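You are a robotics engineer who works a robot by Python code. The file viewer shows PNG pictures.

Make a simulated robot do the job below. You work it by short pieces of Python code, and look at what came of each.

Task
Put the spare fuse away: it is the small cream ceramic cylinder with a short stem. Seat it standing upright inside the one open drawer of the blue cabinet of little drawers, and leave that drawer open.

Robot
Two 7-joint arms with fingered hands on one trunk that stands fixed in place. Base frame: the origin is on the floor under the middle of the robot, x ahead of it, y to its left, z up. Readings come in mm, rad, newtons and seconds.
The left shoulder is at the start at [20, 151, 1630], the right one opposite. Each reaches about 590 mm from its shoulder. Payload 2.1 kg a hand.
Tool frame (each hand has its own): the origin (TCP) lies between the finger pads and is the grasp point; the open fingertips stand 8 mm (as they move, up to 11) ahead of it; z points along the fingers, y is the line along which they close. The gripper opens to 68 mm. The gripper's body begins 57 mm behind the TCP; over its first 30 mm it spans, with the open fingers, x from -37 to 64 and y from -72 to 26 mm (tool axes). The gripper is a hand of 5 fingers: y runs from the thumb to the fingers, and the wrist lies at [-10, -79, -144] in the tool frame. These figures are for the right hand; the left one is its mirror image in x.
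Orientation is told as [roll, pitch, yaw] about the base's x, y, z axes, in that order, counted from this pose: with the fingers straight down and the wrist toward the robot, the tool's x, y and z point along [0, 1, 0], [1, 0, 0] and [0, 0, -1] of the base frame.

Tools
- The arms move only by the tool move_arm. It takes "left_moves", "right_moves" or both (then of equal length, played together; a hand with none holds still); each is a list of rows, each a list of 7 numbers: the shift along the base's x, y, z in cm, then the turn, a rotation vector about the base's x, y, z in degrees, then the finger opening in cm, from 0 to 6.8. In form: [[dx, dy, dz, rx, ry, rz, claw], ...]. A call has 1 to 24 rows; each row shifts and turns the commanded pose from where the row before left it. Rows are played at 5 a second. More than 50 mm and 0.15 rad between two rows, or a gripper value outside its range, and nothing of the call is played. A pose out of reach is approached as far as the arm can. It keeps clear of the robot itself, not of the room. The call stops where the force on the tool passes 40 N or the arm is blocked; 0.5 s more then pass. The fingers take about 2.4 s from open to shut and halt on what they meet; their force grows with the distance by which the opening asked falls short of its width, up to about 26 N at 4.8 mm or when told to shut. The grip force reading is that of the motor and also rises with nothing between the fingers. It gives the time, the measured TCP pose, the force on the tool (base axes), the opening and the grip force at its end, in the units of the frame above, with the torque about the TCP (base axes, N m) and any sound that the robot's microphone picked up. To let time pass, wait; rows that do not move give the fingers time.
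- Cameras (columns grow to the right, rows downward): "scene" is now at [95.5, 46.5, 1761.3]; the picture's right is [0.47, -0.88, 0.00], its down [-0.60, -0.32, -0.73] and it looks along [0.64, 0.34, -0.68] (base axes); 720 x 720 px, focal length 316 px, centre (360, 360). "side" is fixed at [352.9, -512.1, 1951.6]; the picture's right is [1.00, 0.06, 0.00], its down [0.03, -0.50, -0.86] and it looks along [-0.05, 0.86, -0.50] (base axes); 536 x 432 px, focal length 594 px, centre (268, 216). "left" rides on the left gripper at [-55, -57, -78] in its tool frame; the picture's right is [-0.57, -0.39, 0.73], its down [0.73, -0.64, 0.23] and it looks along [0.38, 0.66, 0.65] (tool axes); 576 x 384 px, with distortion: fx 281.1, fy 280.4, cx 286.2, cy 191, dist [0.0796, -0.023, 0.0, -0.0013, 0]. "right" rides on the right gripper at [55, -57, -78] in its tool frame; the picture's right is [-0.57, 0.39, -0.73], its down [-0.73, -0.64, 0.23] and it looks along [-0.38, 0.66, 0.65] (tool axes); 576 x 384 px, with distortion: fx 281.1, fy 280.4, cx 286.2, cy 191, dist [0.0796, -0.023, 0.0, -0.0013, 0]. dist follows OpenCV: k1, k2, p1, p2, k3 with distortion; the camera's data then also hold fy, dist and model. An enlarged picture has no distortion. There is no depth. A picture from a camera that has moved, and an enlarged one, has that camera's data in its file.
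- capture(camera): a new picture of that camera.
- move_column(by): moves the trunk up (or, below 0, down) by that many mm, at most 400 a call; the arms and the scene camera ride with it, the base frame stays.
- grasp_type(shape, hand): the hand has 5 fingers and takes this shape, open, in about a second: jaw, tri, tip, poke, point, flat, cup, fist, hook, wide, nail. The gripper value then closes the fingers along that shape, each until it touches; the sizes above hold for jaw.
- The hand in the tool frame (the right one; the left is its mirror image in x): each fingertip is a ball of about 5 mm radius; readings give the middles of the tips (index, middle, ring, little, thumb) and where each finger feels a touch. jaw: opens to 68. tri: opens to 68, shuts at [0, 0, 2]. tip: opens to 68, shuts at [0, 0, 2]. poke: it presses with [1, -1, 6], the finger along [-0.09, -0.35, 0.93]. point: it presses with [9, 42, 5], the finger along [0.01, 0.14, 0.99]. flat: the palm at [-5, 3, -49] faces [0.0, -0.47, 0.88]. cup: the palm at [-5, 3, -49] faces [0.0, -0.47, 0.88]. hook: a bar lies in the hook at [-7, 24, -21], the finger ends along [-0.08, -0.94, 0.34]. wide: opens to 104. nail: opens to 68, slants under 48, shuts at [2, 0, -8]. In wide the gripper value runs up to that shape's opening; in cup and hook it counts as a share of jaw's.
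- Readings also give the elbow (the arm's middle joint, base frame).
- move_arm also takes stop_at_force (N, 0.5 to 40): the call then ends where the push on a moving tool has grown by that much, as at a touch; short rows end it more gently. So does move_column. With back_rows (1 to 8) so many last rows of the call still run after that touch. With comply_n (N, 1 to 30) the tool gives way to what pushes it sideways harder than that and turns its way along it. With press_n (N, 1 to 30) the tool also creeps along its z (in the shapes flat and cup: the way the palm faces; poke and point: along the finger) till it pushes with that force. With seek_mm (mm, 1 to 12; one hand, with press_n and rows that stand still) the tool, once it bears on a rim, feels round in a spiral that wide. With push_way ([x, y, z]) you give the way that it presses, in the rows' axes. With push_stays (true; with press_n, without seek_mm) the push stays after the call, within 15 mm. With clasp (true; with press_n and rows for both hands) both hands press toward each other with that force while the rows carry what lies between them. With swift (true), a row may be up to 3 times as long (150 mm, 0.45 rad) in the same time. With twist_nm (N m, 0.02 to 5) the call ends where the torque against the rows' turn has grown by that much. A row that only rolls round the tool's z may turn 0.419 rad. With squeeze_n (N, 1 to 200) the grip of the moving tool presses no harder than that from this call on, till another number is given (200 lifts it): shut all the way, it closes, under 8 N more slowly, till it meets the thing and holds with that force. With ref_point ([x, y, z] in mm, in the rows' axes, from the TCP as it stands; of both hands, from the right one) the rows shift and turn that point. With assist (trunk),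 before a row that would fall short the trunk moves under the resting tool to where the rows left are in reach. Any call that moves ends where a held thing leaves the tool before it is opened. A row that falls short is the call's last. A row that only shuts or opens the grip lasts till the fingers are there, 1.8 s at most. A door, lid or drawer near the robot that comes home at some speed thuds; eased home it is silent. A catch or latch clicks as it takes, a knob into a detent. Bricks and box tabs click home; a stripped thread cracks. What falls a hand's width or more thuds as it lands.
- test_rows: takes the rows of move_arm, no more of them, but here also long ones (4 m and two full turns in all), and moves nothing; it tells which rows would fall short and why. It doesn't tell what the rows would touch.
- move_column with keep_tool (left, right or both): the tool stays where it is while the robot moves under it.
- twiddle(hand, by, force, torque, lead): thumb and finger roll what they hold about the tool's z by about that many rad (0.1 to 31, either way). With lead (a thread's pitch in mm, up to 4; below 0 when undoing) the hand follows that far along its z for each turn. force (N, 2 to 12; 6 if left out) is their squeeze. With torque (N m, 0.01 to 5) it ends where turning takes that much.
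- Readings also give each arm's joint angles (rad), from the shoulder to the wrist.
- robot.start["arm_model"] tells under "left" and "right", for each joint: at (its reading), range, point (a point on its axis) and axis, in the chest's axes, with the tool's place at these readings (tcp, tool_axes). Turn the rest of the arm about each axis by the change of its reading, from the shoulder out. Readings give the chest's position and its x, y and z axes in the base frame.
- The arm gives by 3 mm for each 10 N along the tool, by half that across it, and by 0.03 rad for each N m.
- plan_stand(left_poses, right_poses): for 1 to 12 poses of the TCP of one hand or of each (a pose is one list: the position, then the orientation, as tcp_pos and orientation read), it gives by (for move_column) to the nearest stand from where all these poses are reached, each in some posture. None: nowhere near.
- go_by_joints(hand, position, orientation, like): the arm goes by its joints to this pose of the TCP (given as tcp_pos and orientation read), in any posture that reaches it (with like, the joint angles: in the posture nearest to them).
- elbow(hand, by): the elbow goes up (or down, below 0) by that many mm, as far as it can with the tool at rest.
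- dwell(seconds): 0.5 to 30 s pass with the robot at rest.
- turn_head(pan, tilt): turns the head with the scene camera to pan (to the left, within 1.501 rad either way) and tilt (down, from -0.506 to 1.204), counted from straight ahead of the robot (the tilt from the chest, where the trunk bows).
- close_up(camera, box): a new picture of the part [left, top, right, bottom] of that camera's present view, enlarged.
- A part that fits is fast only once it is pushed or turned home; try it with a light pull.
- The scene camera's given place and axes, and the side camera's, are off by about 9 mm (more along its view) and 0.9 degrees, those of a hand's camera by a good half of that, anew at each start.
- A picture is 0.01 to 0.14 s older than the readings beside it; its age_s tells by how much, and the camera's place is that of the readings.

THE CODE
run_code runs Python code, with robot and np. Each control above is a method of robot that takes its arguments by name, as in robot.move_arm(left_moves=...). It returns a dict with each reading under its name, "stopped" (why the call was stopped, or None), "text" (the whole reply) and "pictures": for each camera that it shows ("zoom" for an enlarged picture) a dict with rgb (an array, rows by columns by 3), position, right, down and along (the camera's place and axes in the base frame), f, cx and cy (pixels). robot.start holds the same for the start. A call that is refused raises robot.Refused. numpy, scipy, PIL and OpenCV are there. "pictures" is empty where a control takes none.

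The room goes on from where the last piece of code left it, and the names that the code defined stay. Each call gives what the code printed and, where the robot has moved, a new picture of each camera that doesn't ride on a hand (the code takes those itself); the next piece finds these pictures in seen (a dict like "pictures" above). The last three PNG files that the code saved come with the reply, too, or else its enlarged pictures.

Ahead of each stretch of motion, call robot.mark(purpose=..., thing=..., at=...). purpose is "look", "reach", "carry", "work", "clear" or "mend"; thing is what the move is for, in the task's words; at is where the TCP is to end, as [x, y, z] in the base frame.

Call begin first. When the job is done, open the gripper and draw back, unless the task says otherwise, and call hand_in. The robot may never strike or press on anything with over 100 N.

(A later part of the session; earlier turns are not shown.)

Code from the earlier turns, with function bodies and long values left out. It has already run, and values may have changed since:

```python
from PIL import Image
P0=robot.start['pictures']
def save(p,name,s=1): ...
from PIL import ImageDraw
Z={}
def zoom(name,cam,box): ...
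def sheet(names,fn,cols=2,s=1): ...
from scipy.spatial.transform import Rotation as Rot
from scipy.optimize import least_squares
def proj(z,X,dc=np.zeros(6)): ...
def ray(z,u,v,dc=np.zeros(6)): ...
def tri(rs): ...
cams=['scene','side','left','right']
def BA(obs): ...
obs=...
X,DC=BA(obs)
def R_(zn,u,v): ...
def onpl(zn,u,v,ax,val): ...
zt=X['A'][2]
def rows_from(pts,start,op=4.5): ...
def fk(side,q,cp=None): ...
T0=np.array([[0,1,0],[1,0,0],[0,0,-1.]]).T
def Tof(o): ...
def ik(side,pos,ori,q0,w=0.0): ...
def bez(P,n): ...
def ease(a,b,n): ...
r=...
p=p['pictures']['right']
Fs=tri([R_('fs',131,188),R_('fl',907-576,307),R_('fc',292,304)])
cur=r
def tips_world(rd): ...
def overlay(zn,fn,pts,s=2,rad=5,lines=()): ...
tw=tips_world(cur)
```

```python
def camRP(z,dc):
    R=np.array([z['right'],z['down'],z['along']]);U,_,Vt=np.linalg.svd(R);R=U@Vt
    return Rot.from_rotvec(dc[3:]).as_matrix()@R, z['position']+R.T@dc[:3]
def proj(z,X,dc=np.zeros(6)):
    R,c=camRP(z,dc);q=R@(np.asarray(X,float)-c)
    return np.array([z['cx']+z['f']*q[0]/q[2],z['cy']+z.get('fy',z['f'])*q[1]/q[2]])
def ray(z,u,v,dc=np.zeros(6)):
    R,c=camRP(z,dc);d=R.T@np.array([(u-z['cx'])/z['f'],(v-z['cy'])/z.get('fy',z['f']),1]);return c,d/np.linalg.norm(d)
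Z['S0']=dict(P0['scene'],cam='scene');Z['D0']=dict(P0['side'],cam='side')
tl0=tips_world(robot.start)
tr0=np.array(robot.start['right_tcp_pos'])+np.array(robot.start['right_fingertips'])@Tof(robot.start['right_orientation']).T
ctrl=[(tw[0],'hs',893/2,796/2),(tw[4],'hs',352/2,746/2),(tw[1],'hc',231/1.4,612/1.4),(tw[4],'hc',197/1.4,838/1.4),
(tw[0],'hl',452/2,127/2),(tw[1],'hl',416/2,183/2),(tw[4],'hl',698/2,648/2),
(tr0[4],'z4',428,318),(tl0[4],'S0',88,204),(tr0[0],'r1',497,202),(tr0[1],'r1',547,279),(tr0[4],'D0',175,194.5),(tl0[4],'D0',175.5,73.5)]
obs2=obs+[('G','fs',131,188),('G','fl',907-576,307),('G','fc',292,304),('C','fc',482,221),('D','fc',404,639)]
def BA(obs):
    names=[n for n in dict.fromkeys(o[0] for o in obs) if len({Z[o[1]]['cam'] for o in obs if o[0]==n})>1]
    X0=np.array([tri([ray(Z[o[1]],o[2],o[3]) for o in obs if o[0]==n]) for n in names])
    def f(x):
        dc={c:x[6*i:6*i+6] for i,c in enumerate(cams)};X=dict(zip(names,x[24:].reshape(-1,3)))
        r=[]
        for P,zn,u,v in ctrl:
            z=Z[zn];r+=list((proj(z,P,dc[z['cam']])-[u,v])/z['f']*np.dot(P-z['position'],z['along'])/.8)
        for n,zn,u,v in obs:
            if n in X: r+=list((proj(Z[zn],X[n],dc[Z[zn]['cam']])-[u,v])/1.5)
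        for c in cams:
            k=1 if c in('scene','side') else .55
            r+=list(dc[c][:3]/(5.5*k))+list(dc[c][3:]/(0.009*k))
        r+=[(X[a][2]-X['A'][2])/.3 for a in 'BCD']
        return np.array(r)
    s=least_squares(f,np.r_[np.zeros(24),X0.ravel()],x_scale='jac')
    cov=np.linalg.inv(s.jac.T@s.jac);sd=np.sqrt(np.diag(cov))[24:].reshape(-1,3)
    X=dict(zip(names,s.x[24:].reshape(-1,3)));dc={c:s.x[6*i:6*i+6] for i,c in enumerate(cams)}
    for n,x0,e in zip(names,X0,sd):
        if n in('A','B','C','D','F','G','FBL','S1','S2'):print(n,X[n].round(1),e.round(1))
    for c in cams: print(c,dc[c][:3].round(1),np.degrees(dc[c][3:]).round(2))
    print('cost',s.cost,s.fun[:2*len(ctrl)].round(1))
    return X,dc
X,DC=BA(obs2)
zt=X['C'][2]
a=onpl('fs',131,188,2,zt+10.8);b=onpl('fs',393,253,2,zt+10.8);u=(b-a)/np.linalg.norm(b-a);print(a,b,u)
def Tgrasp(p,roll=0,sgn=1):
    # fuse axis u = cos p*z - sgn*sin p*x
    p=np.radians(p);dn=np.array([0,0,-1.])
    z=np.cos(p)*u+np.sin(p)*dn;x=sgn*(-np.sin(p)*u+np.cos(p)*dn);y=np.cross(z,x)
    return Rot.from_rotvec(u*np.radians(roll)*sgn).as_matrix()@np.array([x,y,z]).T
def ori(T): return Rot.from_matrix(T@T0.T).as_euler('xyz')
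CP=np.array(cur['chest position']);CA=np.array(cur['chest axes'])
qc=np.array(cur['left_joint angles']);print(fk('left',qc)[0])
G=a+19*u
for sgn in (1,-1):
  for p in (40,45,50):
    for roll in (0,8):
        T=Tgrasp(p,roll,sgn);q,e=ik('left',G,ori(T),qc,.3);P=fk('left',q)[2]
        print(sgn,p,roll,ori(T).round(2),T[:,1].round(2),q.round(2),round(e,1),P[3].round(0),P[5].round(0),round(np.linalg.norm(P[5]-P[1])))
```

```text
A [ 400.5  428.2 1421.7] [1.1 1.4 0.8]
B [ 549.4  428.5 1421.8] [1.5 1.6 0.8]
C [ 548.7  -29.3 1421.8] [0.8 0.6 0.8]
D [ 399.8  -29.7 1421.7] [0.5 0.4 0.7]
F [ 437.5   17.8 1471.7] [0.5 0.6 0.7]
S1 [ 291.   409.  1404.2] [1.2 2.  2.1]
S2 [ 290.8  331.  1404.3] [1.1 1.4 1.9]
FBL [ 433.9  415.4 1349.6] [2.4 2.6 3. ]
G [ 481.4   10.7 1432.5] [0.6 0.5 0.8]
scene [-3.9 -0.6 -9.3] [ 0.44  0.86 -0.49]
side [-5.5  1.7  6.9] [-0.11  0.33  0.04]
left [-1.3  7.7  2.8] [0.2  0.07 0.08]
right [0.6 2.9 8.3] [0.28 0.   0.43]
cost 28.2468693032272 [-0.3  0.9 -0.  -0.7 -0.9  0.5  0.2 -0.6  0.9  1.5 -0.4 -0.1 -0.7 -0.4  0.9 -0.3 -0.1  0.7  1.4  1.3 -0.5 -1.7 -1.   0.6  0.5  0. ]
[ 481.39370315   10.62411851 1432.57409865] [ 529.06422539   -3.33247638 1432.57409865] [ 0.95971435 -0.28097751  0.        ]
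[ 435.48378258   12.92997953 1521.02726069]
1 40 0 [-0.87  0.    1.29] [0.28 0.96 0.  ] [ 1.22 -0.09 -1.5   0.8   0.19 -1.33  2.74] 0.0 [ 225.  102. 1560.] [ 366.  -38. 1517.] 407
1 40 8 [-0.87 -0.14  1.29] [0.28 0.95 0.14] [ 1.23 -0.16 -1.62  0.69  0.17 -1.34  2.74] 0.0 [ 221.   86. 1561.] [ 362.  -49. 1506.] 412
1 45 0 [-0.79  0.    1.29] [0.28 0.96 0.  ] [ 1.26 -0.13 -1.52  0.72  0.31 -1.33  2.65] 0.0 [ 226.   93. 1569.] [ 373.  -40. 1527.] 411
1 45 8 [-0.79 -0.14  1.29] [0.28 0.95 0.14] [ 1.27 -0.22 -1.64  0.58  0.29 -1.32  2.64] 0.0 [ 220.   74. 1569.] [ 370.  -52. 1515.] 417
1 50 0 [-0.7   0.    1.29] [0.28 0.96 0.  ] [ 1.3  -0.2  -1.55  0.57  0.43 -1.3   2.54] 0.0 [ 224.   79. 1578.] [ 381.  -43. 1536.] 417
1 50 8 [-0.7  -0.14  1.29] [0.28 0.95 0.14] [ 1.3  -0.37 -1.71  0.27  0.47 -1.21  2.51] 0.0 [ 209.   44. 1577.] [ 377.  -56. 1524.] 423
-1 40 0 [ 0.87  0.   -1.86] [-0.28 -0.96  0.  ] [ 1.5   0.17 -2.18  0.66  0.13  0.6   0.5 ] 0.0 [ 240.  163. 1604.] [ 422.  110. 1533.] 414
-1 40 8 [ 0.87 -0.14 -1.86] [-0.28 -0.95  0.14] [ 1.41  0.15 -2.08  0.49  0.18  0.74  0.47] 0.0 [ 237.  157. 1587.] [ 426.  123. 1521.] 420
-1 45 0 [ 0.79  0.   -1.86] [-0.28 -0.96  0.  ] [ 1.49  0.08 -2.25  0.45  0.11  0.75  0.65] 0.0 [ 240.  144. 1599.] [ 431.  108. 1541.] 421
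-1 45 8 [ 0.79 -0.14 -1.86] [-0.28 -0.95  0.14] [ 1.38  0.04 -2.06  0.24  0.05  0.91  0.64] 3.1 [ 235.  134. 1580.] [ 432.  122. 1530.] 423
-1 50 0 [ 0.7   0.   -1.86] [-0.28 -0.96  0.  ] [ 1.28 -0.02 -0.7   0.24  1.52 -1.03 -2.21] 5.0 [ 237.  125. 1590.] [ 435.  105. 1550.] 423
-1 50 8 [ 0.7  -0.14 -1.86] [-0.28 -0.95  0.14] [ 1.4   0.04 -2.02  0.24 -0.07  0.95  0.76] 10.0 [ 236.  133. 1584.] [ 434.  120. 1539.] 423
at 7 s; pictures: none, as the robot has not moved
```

```python
from scipy.spatial.transform import Slerp
Tc=Tof(cur['left_orientation']);pc=np.array(cur['left_tcp_pos'])
tool=lambda P:(Tc.T@(P-pc)).round(1)
print('cam housing',tool(tri([R_('hs',207/2,455/2),R_('hc',850/1.4,605/1.4)])))
print('thumb base',tool(tri([R_('hs',500/2,510/2),R_('hc',345/1.4,595/1.4)])))
for nm,uv,yy in (('little PIP',(113,530),16),('little DIP',(129,563),0),('ring DIP',(160,597),0)):
    print(nm,tool(onpl('hc',uv[0]/1.4,uv[1]/1.4,0,pc[0]+yy)))
print('ring DIP',tool(onpl('hs',623/2,558/2,1,pc[1]+14)),tool(onpl('hs',743/2,566/2,1,pc[1]+14)))
yl=X['FBL'][1];zw=onpl('z2',270,133,1,yl)[2]
print('floor',onpl('z2',270,217,1,yl),'wall top',zw,onpl('z2',163,131,1,yl),onpl('z2',160,246,2,zw),onpl('z3',388,500,2,zw),onpl('z3',138,358,2,zw))
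print('front panel',tri([R_('z3',77,339),R_('z2',154,93)]),tri([R_('z3',374,468),R_('z2',142,210)]))
def mk(poses,p0,Ta):
    out=[]
    for p,T,op in poses:
        out.append([float(v) for v in list((np.array(p)-p0)/10)+list(np.degrees(Rot.from_matrix(T@Ta.T).as_rotvec()))+[op]]);p0=np.array(p,float);Ta=T
    return out
def sl(Ta,Tb,s): return Rot.from_rotvec(s*Rot.from_matrix(Tb@Ta.T).as_rotvec()).as_matrix()@Ta
def sm(s): s=np.clip(s,0,1);return 3*s*s-2*s**3
def bz(P,s):
    Q=np.array(P,float)
    while len(Q)>1:Q=Q[:-1]*(1-s)+Q[1:]*s
    return Q[0]
Tg=Tgrasp(44,4);G=a+20*u;Gt=G-4*Tg[:,2]
pre=Gt-14*u+[0,0,28]
path1=[(bz([pc,[465,12,1515],pre],sm(s)),sl(Tc,Tg,sm(s)),6.4-2.2*min(1,s*1.4)) for s in np.linspace(0,1,18)[1:]]
Tp=Tof([np.radians(44),0,0]);over=np.array([349,370,1470.]);put=np.array([349,370,1383.])
path2=[(bz([Gt,Gt+[-15,0,90],[380,200,1530],over+[0,0,40],over],sm(s)),sl(Tg,Tp,sm((s-.1)/.9)),2.2) for s in np.linspace(0,1,13)[1:]]
allp=path1[1::3]+[path1[-1],(Gt,Tg,4.2)]+path2+[(put,Tp,2.2)]
print(robot.test_rows(left_moves=mk(allp,pc,Tc))['text'])
q=qc
for p,T,_ in allp:
    q,e=ik('left',p,ori(T),q,.3);P=fk('left',q)[2];print(p.round(0),q.round(2),round(e,1),P[3].round(0),P[5].round(0))
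```

```text
cam housing [-60.9 -67.1 -93. ]
thumb base [ -7.9 -22.6 -47.9]
little PIP [ 33.1  16.  -25.6]
little DIP [ 27.9  -0.  -29.1]
ring DIP [ 20.3  -0.  -23.2]
ring DIP [ 14.   -1.  -24.3] [ 13.9  16.4 -23.7]
floor [ 355.01974716  415.42873954 1348.46205139] wall top 1394.477112610714 [ 304.34719774  415.42873954 1393.74158584] [ 307.90862083  318.90360807 1394.47711261] [ 303.11480942  320.68565967 1394.47711261] [ 311.35141829  416.52789596 1394.47711261]
front panel [ 299.71163329  421.12577981 1410.36433743] [ 299.92622602  318.01221916 1412.41911489]
every row is in reach
left fingertips at the last pose, as now bent (base frame): [[387.0, 366.0, 1377.0], [388.0, 375.0, 1385.0], [344.0, 356.0, 1421.0], [343.0, 357.0, 1429.0], [310.0, 370.0, 1382.0]]
[ 441.   17. 1520.] [ 1.55  0.3  -1.41  1.37  0.94 -1.39  1.12] 0.0 [ 238.  188. 1633.] [ 359.   27. 1662.]
[ 449.   15. 1516.] [ 1.51  0.3  -1.4   1.41  0.79 -1.41  1.41] 0.0 [ 238.  188. 1624.] [ 352.   22. 1648.]
[ 461.   13. 1506.] [ 1.43  0.26 -1.41  1.42  0.57 -1.47  1.81] 0.0 [ 238.  179. 1606.] [ 346.    8. 1623.]
[ 473.   11. 1489.] [ 1.34  0.17 -1.41  1.32  0.35 -1.54  2.19] 0.0 [ 237.  158. 1586.] [ 346.  -13. 1590.]
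[ 481.   10. 1472.] [ 1.27  0.05 -1.41  1.14  0.22 -1.57  2.48] 0.0 [ 233.  132. 1572.] [ 351.  -33. 1562.]
[ 484.   10. 1463.] [ 1.24 -0.02 -1.41  1.03  0.17 -1.56  2.6 ] 0.0 [ 230.  118. 1567.] [ 354.  -41. 1550.]
[ 484.   10. 1463.] [ 1.24 -0.02 -1.41  1.03  0.17 -1.56  2.6 ] 0.0 [ 230.  118. 1567.] [ 354.  -41. 1550.]
[ 498.    6. 1435.] [ 1.21 -0.14 -1.44  0.73  0.15 -1.37  2.61] 0.0 [ 223.   91. 1561.] [ 368.  -45. 1522.]
[ 496.    6. 1442.] [ 1.22 -0.12 -1.43  0.79  0.15 -1.41  2.61] 0.0 [ 225.   96. 1563.] [ 366.  -45. 1529.]
[ 491.   12. 1459.] [ 1.25 -0.03 -1.42  0.96  0.18 -1.51  2.56] 0.0 [ 230.  114. 1568.] [ 361.  -39. 1547.]
[ 478.   31. 1480.] [ 1.29  0.11 -1.41  1.22  0.25 -1.64  2.44] 0.0 [ 235.  147. 1576.] [ 351.  -20. 1572.]
[ 457.   69. 1498.] [ 1.34  0.33 -1.42  1.52  0.35 -1.74  2.27] 0.0 [ 233.  193. 1589.] [ 335.   18. 1596.]
[ 431.  126. 1510.] [ 1.4   0.6  -1.43  1.79  0.46 -1.77  2.05] 0.0 [ 215.  249. 1603.] [ 315.   72. 1615.]
[ 403.  192. 1514.] [ 1.44  0.89 -1.45  1.98  0.54 -1.69  1.77] 0.0 [ 179.  300. 1617.] [ 296.  135. 1625.]
[ 380.  258. 1511.] [ 1.47  1.15 -1.49  2.04  0.58 -1.54  1.43] 0.0 [ 135.  335. 1625.] [ 281.  194. 1625.]
[ 363.  312. 1503.] [ 1.47  1.31 -1.53  2.02  0.59 -1.39  1.1 ] 0.0 [ 102.  351. 1627.] [ 272.  240. 1619.]
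[ 354.  347. 1492.] [ 1.46  1.39 -1.57  1.97  0.57 -1.29  0.84] 0.0 [  87.  357. 1627.] [ 268.  267. 1607.]
[ 350.  365. 1481.] [ 1.45  1.4  -1.61  1.93  0.53 -1.23  0.68] 0.0 [  84.  358. 1625.] [ 268.  278. 1594.]
[ 349.  370. 1473.] [ 1.43  1.39 -1.63  1.91  0.5  -1.22  0.59] 0.0 [  86.  357. 1623.] [ 269.  279. 1584.]
[ 349.  370. 1470.] [ 1.43  1.38 -1.65  1.91  0.49 -1.22  0.56] 0.0 [  87.  356. 1623.] [ 270.  277. 1580.]
[ 349.  370. 1383.] [ 1.19  1.24 -1.74  1.72  0.25 -1.07  0.85] 0.0 [ 108.  346. 1595.] [ 270.  277. 1493.]
at 7 s; pictures: scene, side
```

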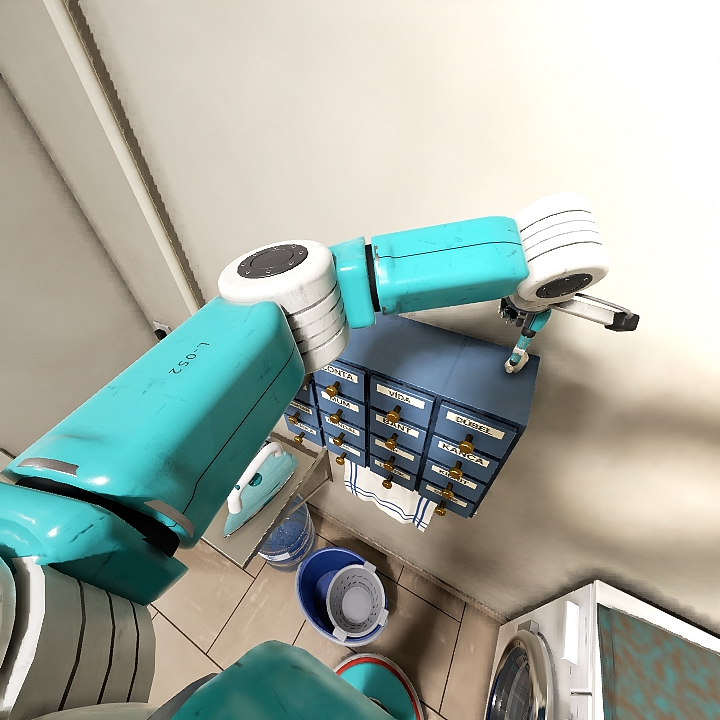

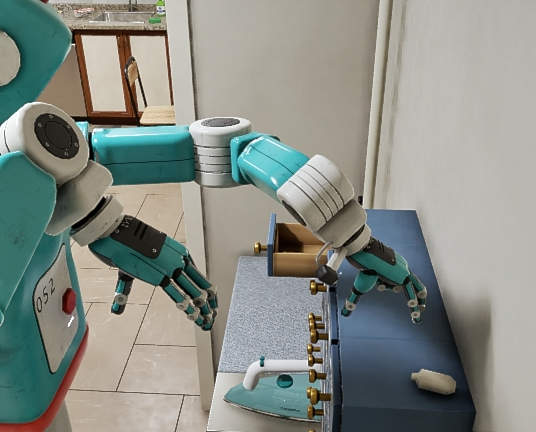

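```python
Tg=Tgrasp(45,5);G=a+20*u;Gt=G-4*Tg[:,2]
pre=Gt-14*u+[0,0,34]
path1=[(bz([pc,[465,12,1517],pre],sm(s)),sl(Tc,Tg,sm(s)),6.4-2.2*min(1,s*2.5)) for s in np.linspace(0,1,19)[1:]]
rows=mk(path1,np.array([439,16,1520.]),T0)
print(max(np.linalg.norm(np.radians(x[3:6])) for x in rows))
robot.mark(purpose='mend',thing='spare fuse, tipped over on the cabinet top',at=[float(v) for v in pre])
cur=robot.move_arm(left_moves=rows);cmdp,cmdT=pre.copy(),Tg.copy()
def show(rd):
    print('stopped',rd['stopped']);print('\n'.join(l for l in rd['text'].split('\n') if not l.startswith(('right','chest axes','head','trunk'))))
show(cur);print(pre,ori(Tg))
def zat(name,cam,P,w):
    z=dict(robot.capture(camera=cam)['pictures'][cam]);c=proj(z,P,DC[cam]);H,W=z['rgb'].shape[:2];h=w*H/W
    x0=float(np.clip(c[0]-w/2,0,W-w));y0=float(np.clip(c[1]-h/2,0,H-h))
    return zoom(name,cam,[int(x0),int(y0),int(x0+w),int(y0+h)])
tw=tips_world(cur);print(tw.round(1))
zat('gs','side',G+[-15,0,25],134);zat('gc','scene',G+[0,0,20],120);zat('gl','left',G+[0,0,15],240)
for n,s in (('gs',2),('gc',1),('gl',2)): overlay(n,n+'.png',tw[[0,1,4]],s,lines=[(a,b)])
```

```text
0.12011099512371035
stopped None
t: 11.1
left_tcp_pos: [485.4, 8.6, 1469.4]
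left_orientation: [-0.786, -0.083, 1.29]
left_ft_force: [1.0, -0.6, -0.7]
left_torque: [-0.02, -0.02, -0.02]
left_opening: 40.6
left_grip_force: 0.0
left_shape: tri
left_fingertips: [[-5.2, 25.6, 1.6], [6.0, 26.1, 1.8], [17.1, -4.0, -37.5], [24.0, -5.3, -40.7], [-0.5, -26.0, 2.0]]
left_joint angles: [1.297, -0.021, -1.443, 1.051, 0.232, -1.607, 2.585]
left_elbow: [231.9, 121.8, 1572.8]
left joints allow a turn about the tool's z of: [3.665, -0.698]
chest position: [6.3, -3.8, 1626.5]
[ 484.36824237    9.49639517 1469.39176275] [-0.78539816 -0.08726646  1.28598383]
[[ 497.    31.6 1474.1]
 [ 489.9   34.9 1466.1]
 [ 446.9   14.3 1483.4]
 [ 439.7   15.3 1480.7]
 [ 479.9  -16.7 1466.2]]
at 11 s; pictures: scene, side, gs.png, gc.png, gl.png
```

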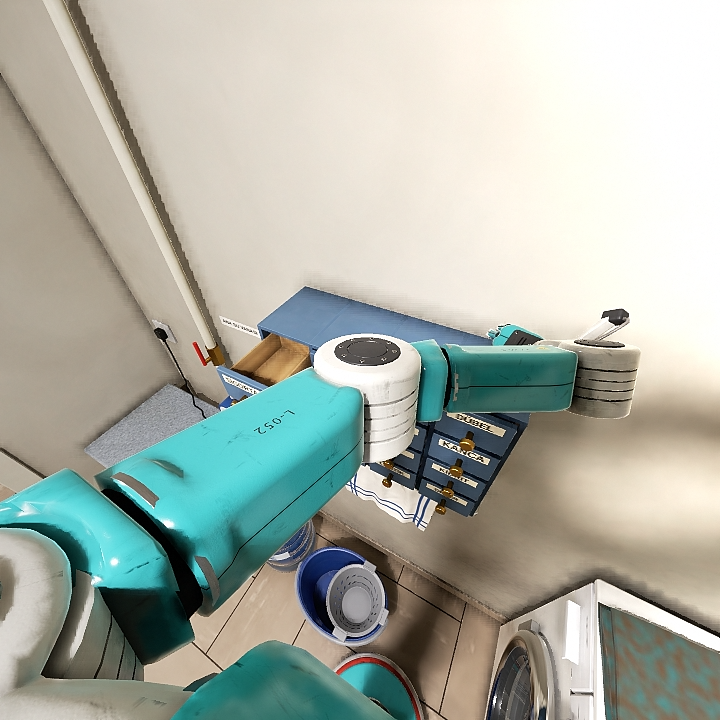

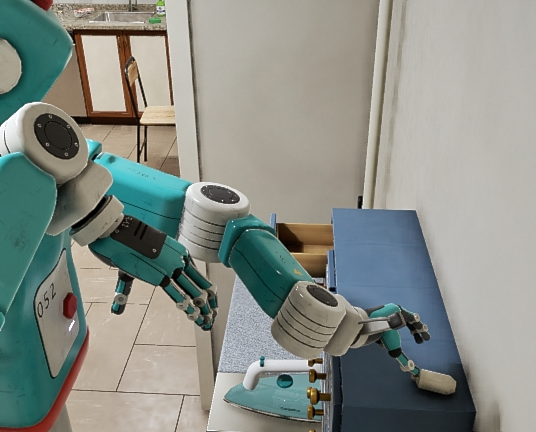

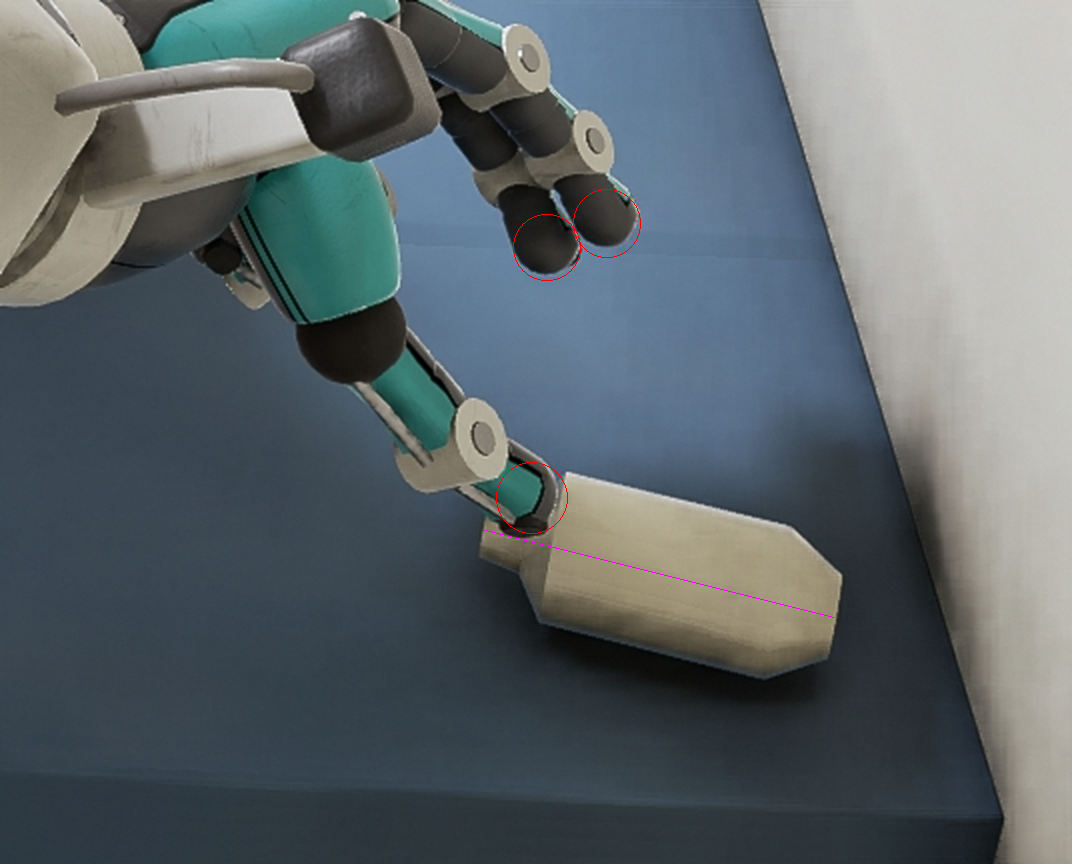

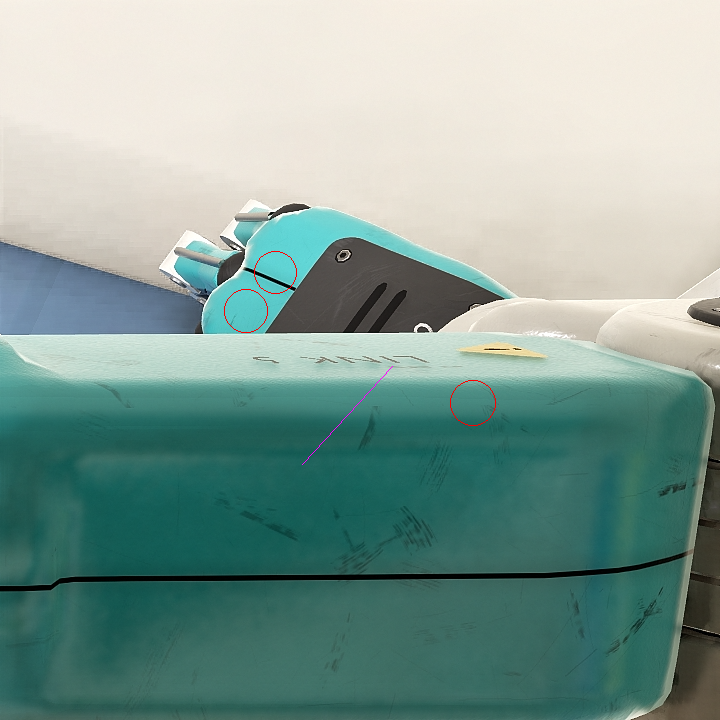

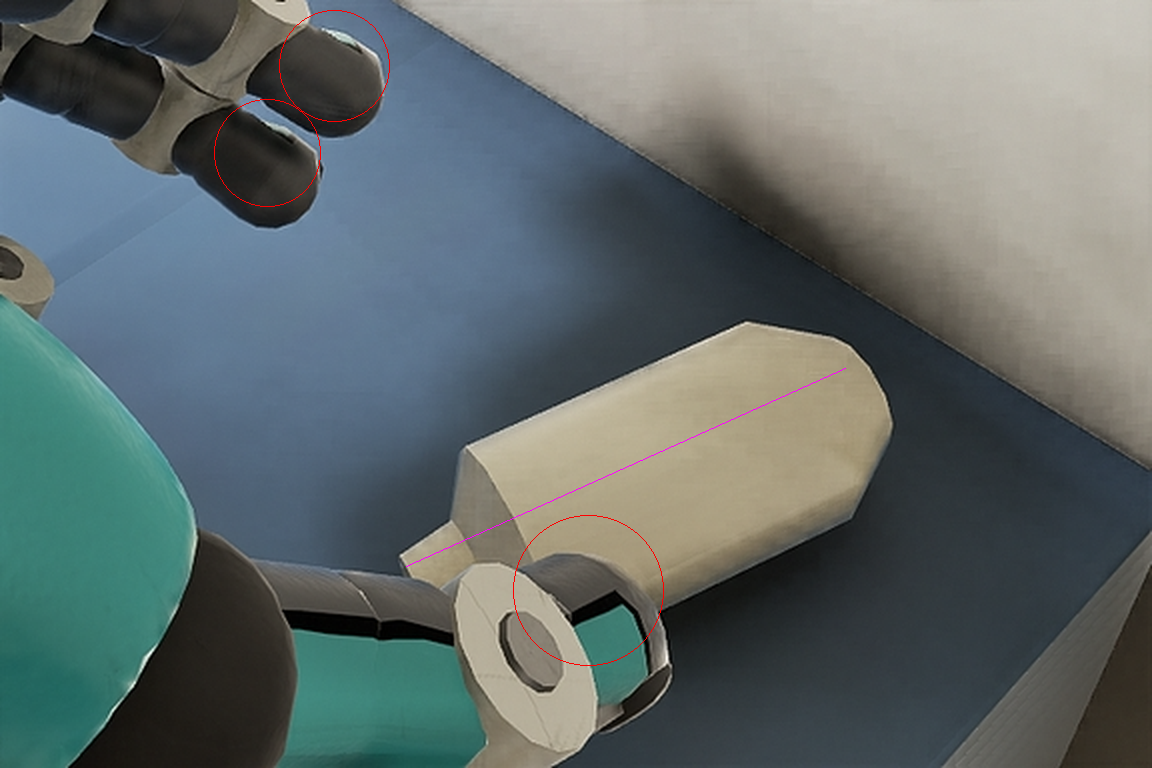

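```python
Gt=G-Tg@np.array([0.2,0,1.8])
err=np.array(cur['left_tcp_pos'])-cmdp
tgt=Gt-0.7*err
pth=[(bz([cmdp,tgt+[0,0,14]-3*u,tgt],s),Tg,4.2) for s in (.2,.45,.7,.9,1)]
robot.mark(purpose='reach',thing='spare fuse',at=[float(v) for v in Gt])
cur=robot.move_arm(left_moves=mk(pth,cmdp,cmdT),stop_at_force=4);cmdp=tgt.copy();show(cur);print(Gt)
tw=tips_world(cur);print(tw.round(1))
v=np.array([-u[1],u[0],0]);print(((tw-a)@np.array([u,v,[0,0,1]]).T).round(1))
zat('gs2','side',G+[-15,0,15],134);zat('gl2','left',G,240);zat('gr2','right',G+[-20,0,10],120)
for n,s in (('gs2',2),('gr2',2),('gl2',2)): overlay(n,n+'.png',tw[[0,1,4]],s,lines=[(a,b)])
```

```text
stopped None
t: 13.9
left_tcp_pos: [499.2, 5.6, 1432.3]
left_orientation: [-0.786, -0.086, 1.288]
left_ft_force: [-0.7, 0.2, -0.1]
left_torque: [-0.04, 0.01, -0.01]
left_opening: 40.6
left_grip_force: 0.1
left_shape: tri
left_fingertips: [[-5.2, 25.6, 1.6], [6.0, 26.1, 1.8], [17.1, -4.0, -37.5], [24.0, -5.3, -40.7], [-0.5, -26.0, 2.0]]
left_joint angles: [1.234, -0.143, -1.464, 0.747, 0.183, -1.408, 2.604]
left_elbow: [220.2, 93.5, 1558.9]
left joints allow a turn about the tool's z of: [2.269, -0.175]
chest position: [6.2, -4.1, 1626.5]
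[ 499.46756499    5.2041668  1433.9829307 ]
[[ 510.9   28.5 1437. ]
 [ 503.7   31.9 1429. ]
 [ 460.7   11.4 1446.3]
 [ 453.5   12.3 1443.6]
 [ 493.7  -19.7 1429. ]]
[[ 23.3  25.5   4.5]
 [ 15.5  26.7  -3.5]
 [-20.1  -5.1  13.7]
 [-27.2  -6.2  11. ]
 [ 20.3 -25.6  -3.6]]
at 14 s; pictures: scene, side, gs2.png, gr2.png, gl2.png
```

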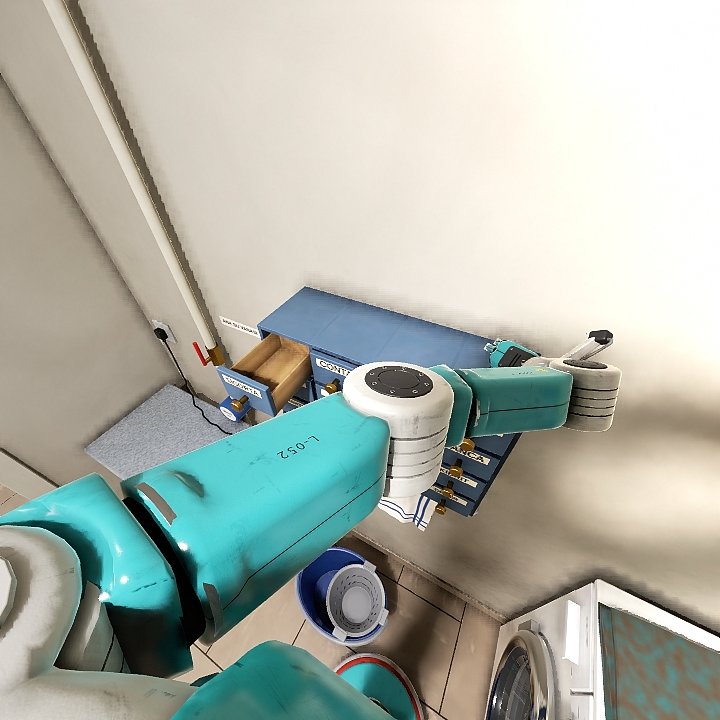

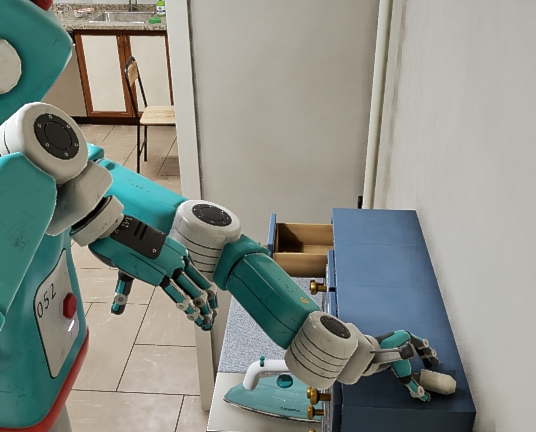

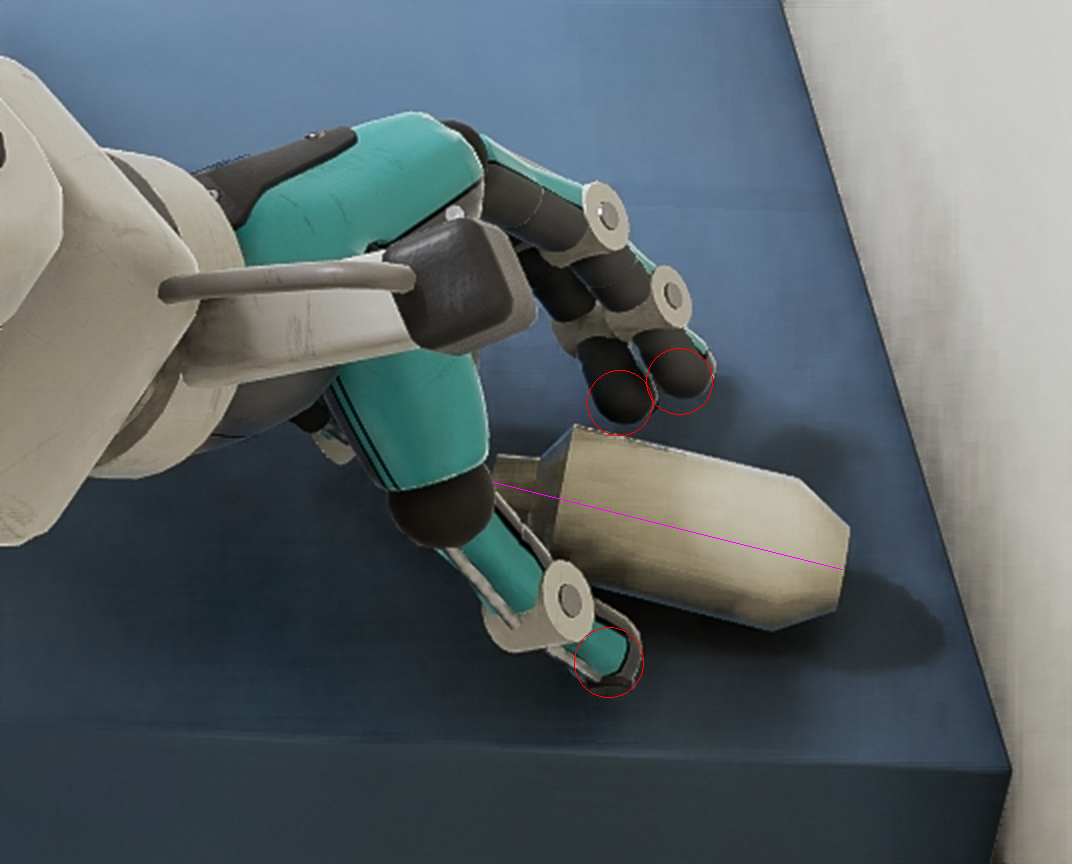

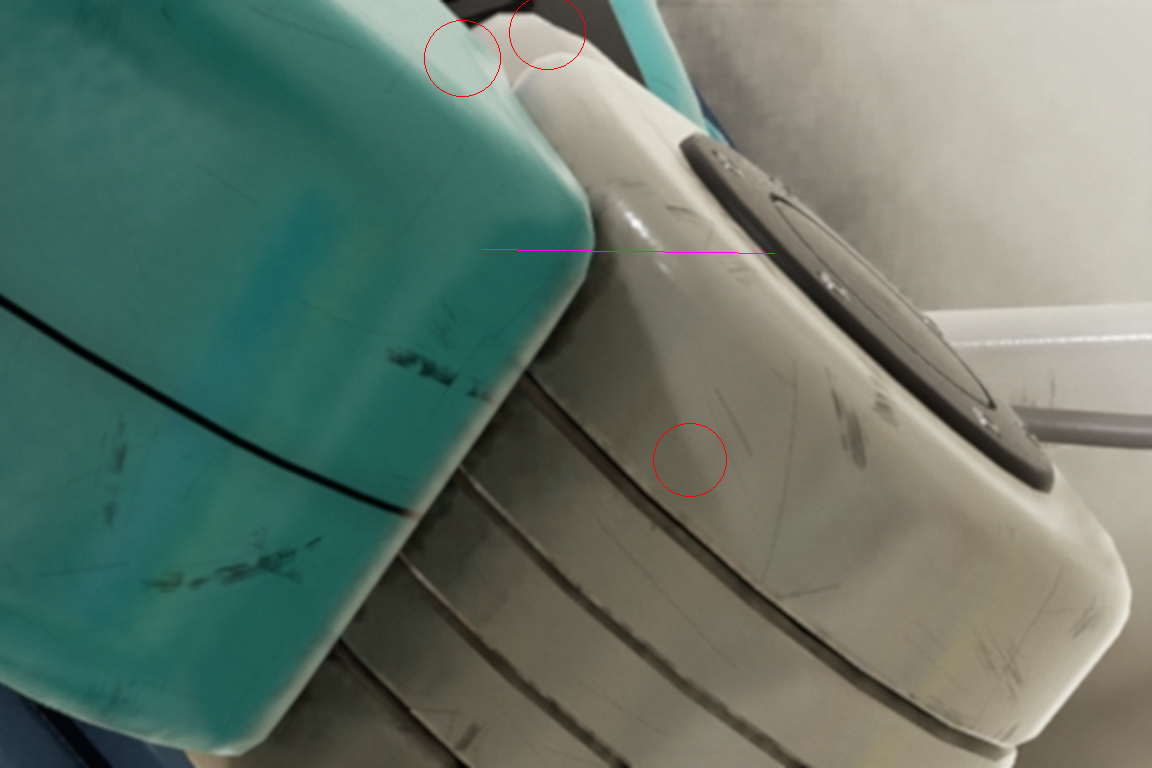

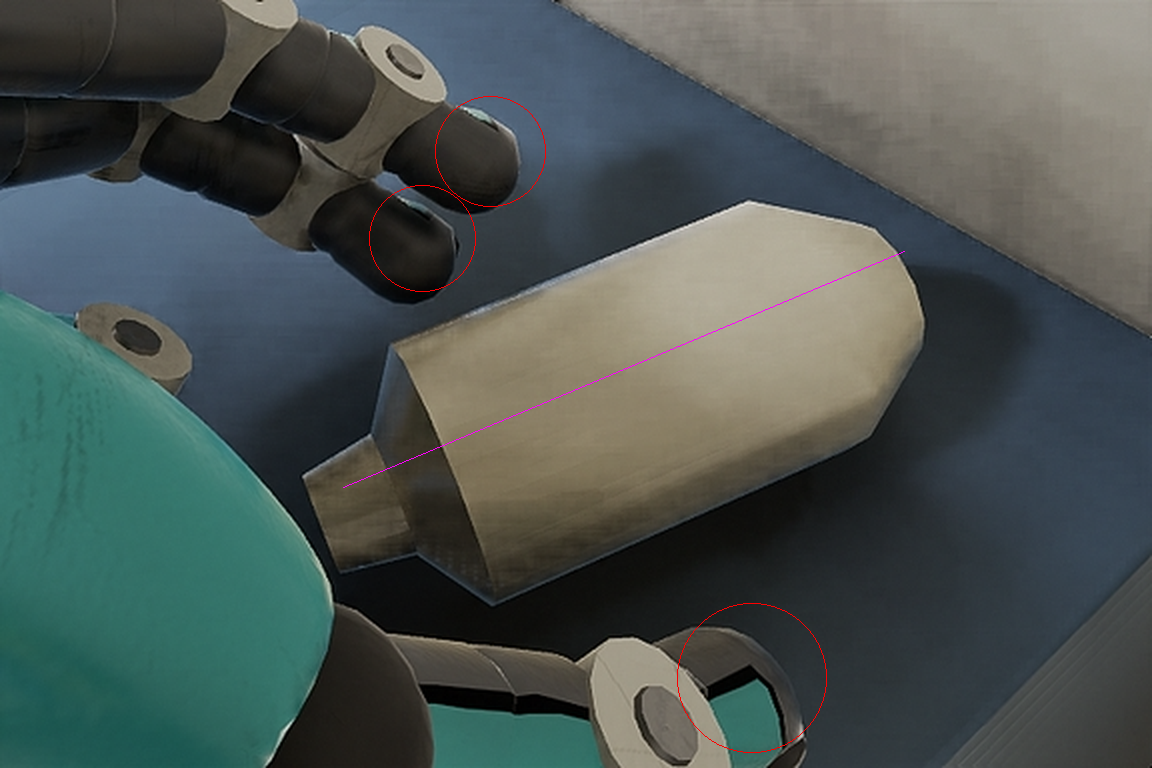

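```python
robot.mark(purpose='reach',thing='spare fuse',at=[float(v) for v in Gt])
cur=robot.move_arm(left_moves=[[0,0,0,0,0,0,0]],squeeze_n=7);show(cur)
tw=tips_world(cur);print(((tw-a)@np.array([u,v,[0,0,1]]).T).round(1))
zat('gs3','side',G+[-15,0,15],134);zat('gl3','left',G,240)
for n,s in (('gs3',2),('gl3',2)): overlay(n,n+'.png',tw[[0,1,4]],s,lines=[(a,b)])
```

```text
stopped None
t: 15.8
left_tcp_pos: [499.1, 5.6, 1434.7]
left_orientation: [-0.786, -0.086, 1.288]
left_ft_force: [0.6, 0.1, 1.1]
left_mean force: [0.05, 0.17, 0.07]
left_torque: [-0.01, -0.01, -0.04]
left_opening: 16.6
left_grip_force: 5.1
left_shape: tri
left_fingertips: [[-4.7, 11.9, 3.6], [5.9, 12.1, 2.5], [16.9, -4.2, -39.1], [24.0, -6.5, -42.6], [-1.3, -15.4, 1.8]]
left_touch: [[-4.1, 8.9, 3.6], [6.6, 10.3, 2.4], -, -, [0.0, -11.9, 2.0]]
left_joint angles: [1.236, -0.138, -1.463, 0.756, 0.183, -1.414, 2.602]
left_elbow: [220.3, 92.9, 1561.7]
left joints allow a turn about the tool's z of: [2.269, -0.175]
chest position: [6.0, -3.9, 1626.5]
[[ 24.2  12.    3.9]
 [ 16.   12.7  -2.8]
 [-21.2  -5.5  17.4]
 [-28.7  -7.5  14.6]
 [ 20.6 -15.2   0.5]]
at 16 s; pictures: scene, side, gs3.png, gl3.png
```

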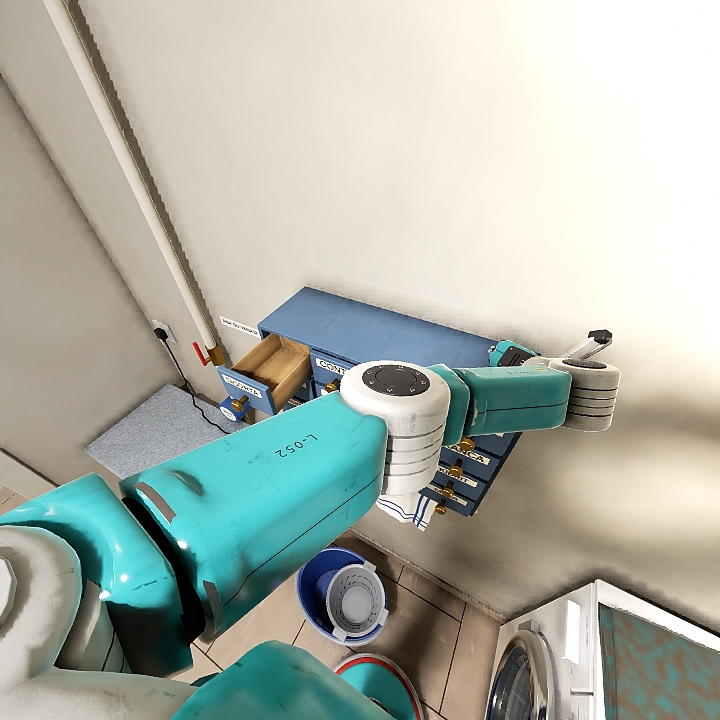

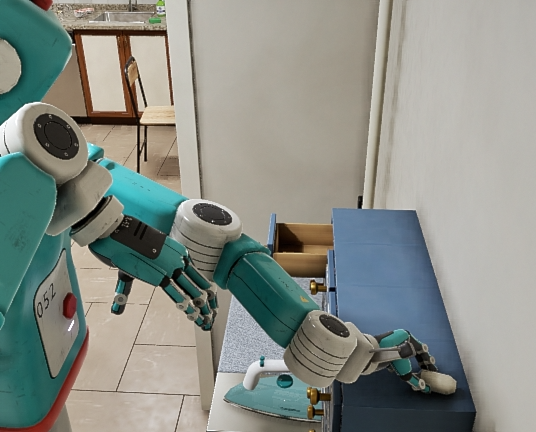

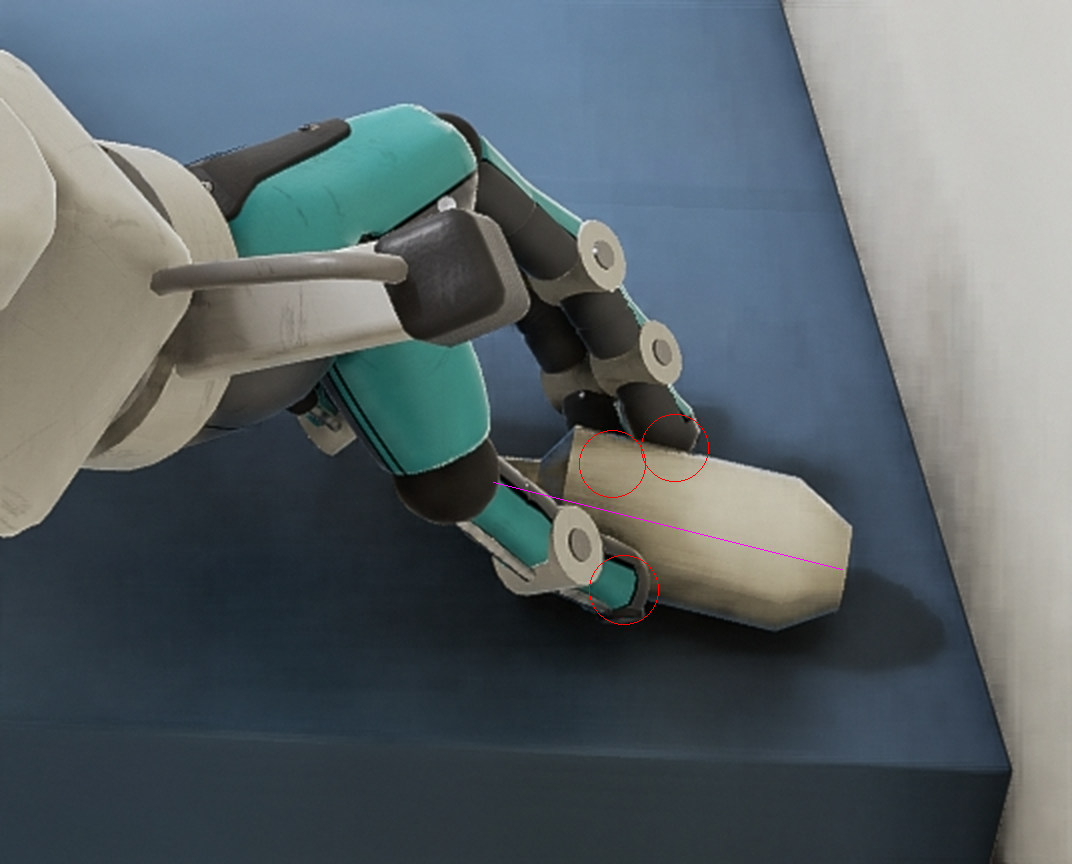

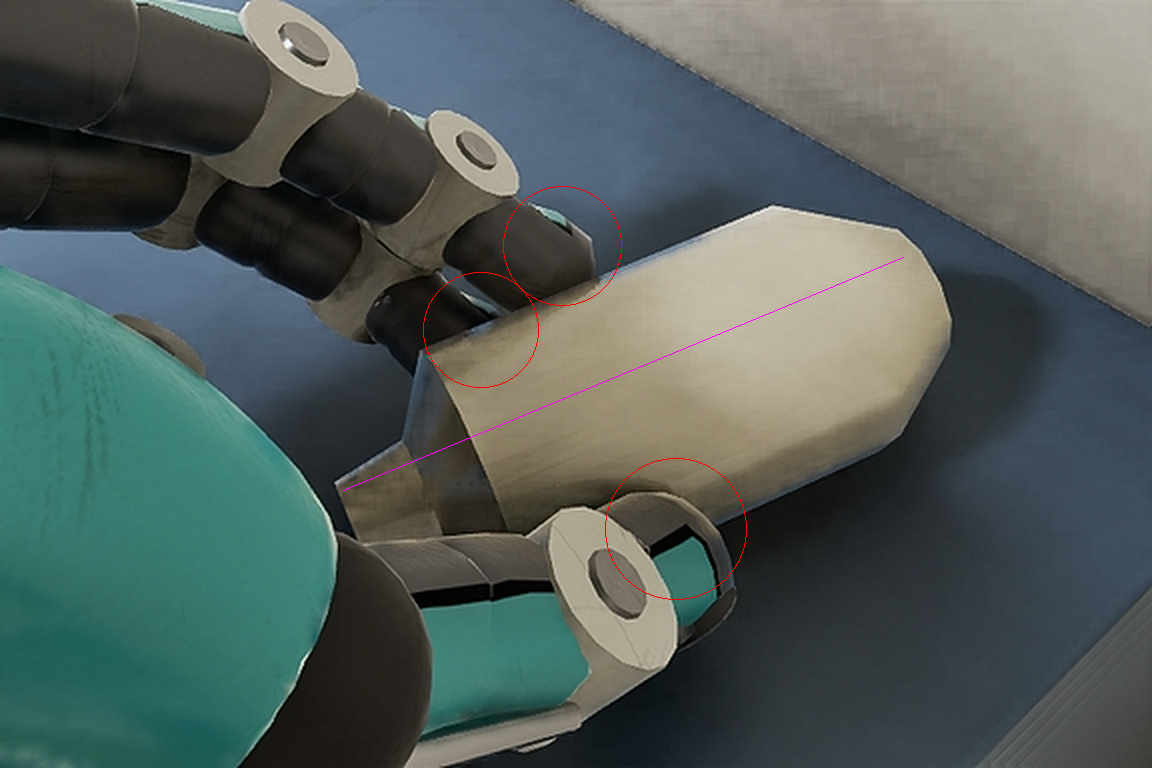

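```python
grip=cur;Tgrip=Tof(cur['left_orientation']);u_t=Tgrip.T@u;a_t=Tgrip.T@(a-np.array(cur['left_tcp_pos']));print(u_t,a_t)
BOX=[215,130,455,290]
zoom('ref','left',BOX)
up=cmdp+np.array([-14,8,42.])
pth=[(bz([cmdp,cmdp+[0,0,25],up],s),Tg,0) for s in (.1,.35,.7,1)]
robot.mark(purpose='carry',thing='spare fuse',at=[349,370,1381])
cur=robot.move_arm(left_moves=mk(pth,cmdp,cmdT));cmdp=up.copy();show(cur)
zoom('h1','left',BOX);sheet(['ref','h1'],'s1.png')
zat('gs4','side',np.array(cur['left_tcp_pos']),134)
def fuse_w(rd):
    T=Tof(rd['left_orientation']);A=np.array(rd['left_tcp_pos'])+T@a_t;return A,A+T@u_t*49.7
overlay('gs4','gs4.png',[],2,lines=[fuse_w(cur)])
```

```text
[-0.70680218 -0.00200872  0.7074084 ] [ 14.49793152  -0.29841792 -11.53235015]
stopped None
t: 17.7
left_tcp_pos: [485.1, 13.6, 1476.6]
left_orientation: [-0.786, -0.084, 1.287]
left_ft_force: [-0.3, 1.1, 0.2]
left_torque: [-0.03, 0.01, -0.01]
left_opening: 15.7
left_grip_force: 4.9
left_shape: tri
left_fingertips: [[-6.4, 10.7, 1.9], [5.9, 12.1, 2.5], [16.4, -3.3, -41.9], [23.9, -5.0, -45.8], [0.1, -15.4, 1.5]]
left_touch: [[-2.9, 7.9, 4.4], [7.1, 9.6, 2.2], -, -, [0.8, -11.7, 2.1]]
left_joint angles: [1.306, 0.01, -1.443, 1.094, 0.244, -1.62, 2.583]
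left_elbow: [233.3, 125.9, 1575.6]
left joints allow a turn about the tool's z of: [3.84, -0.873]
chest position: [6.8, -1.6, 1630.9]
s1.png 576 384
at 18 s; pictures: scene, side, s1.png, gs4.png
```

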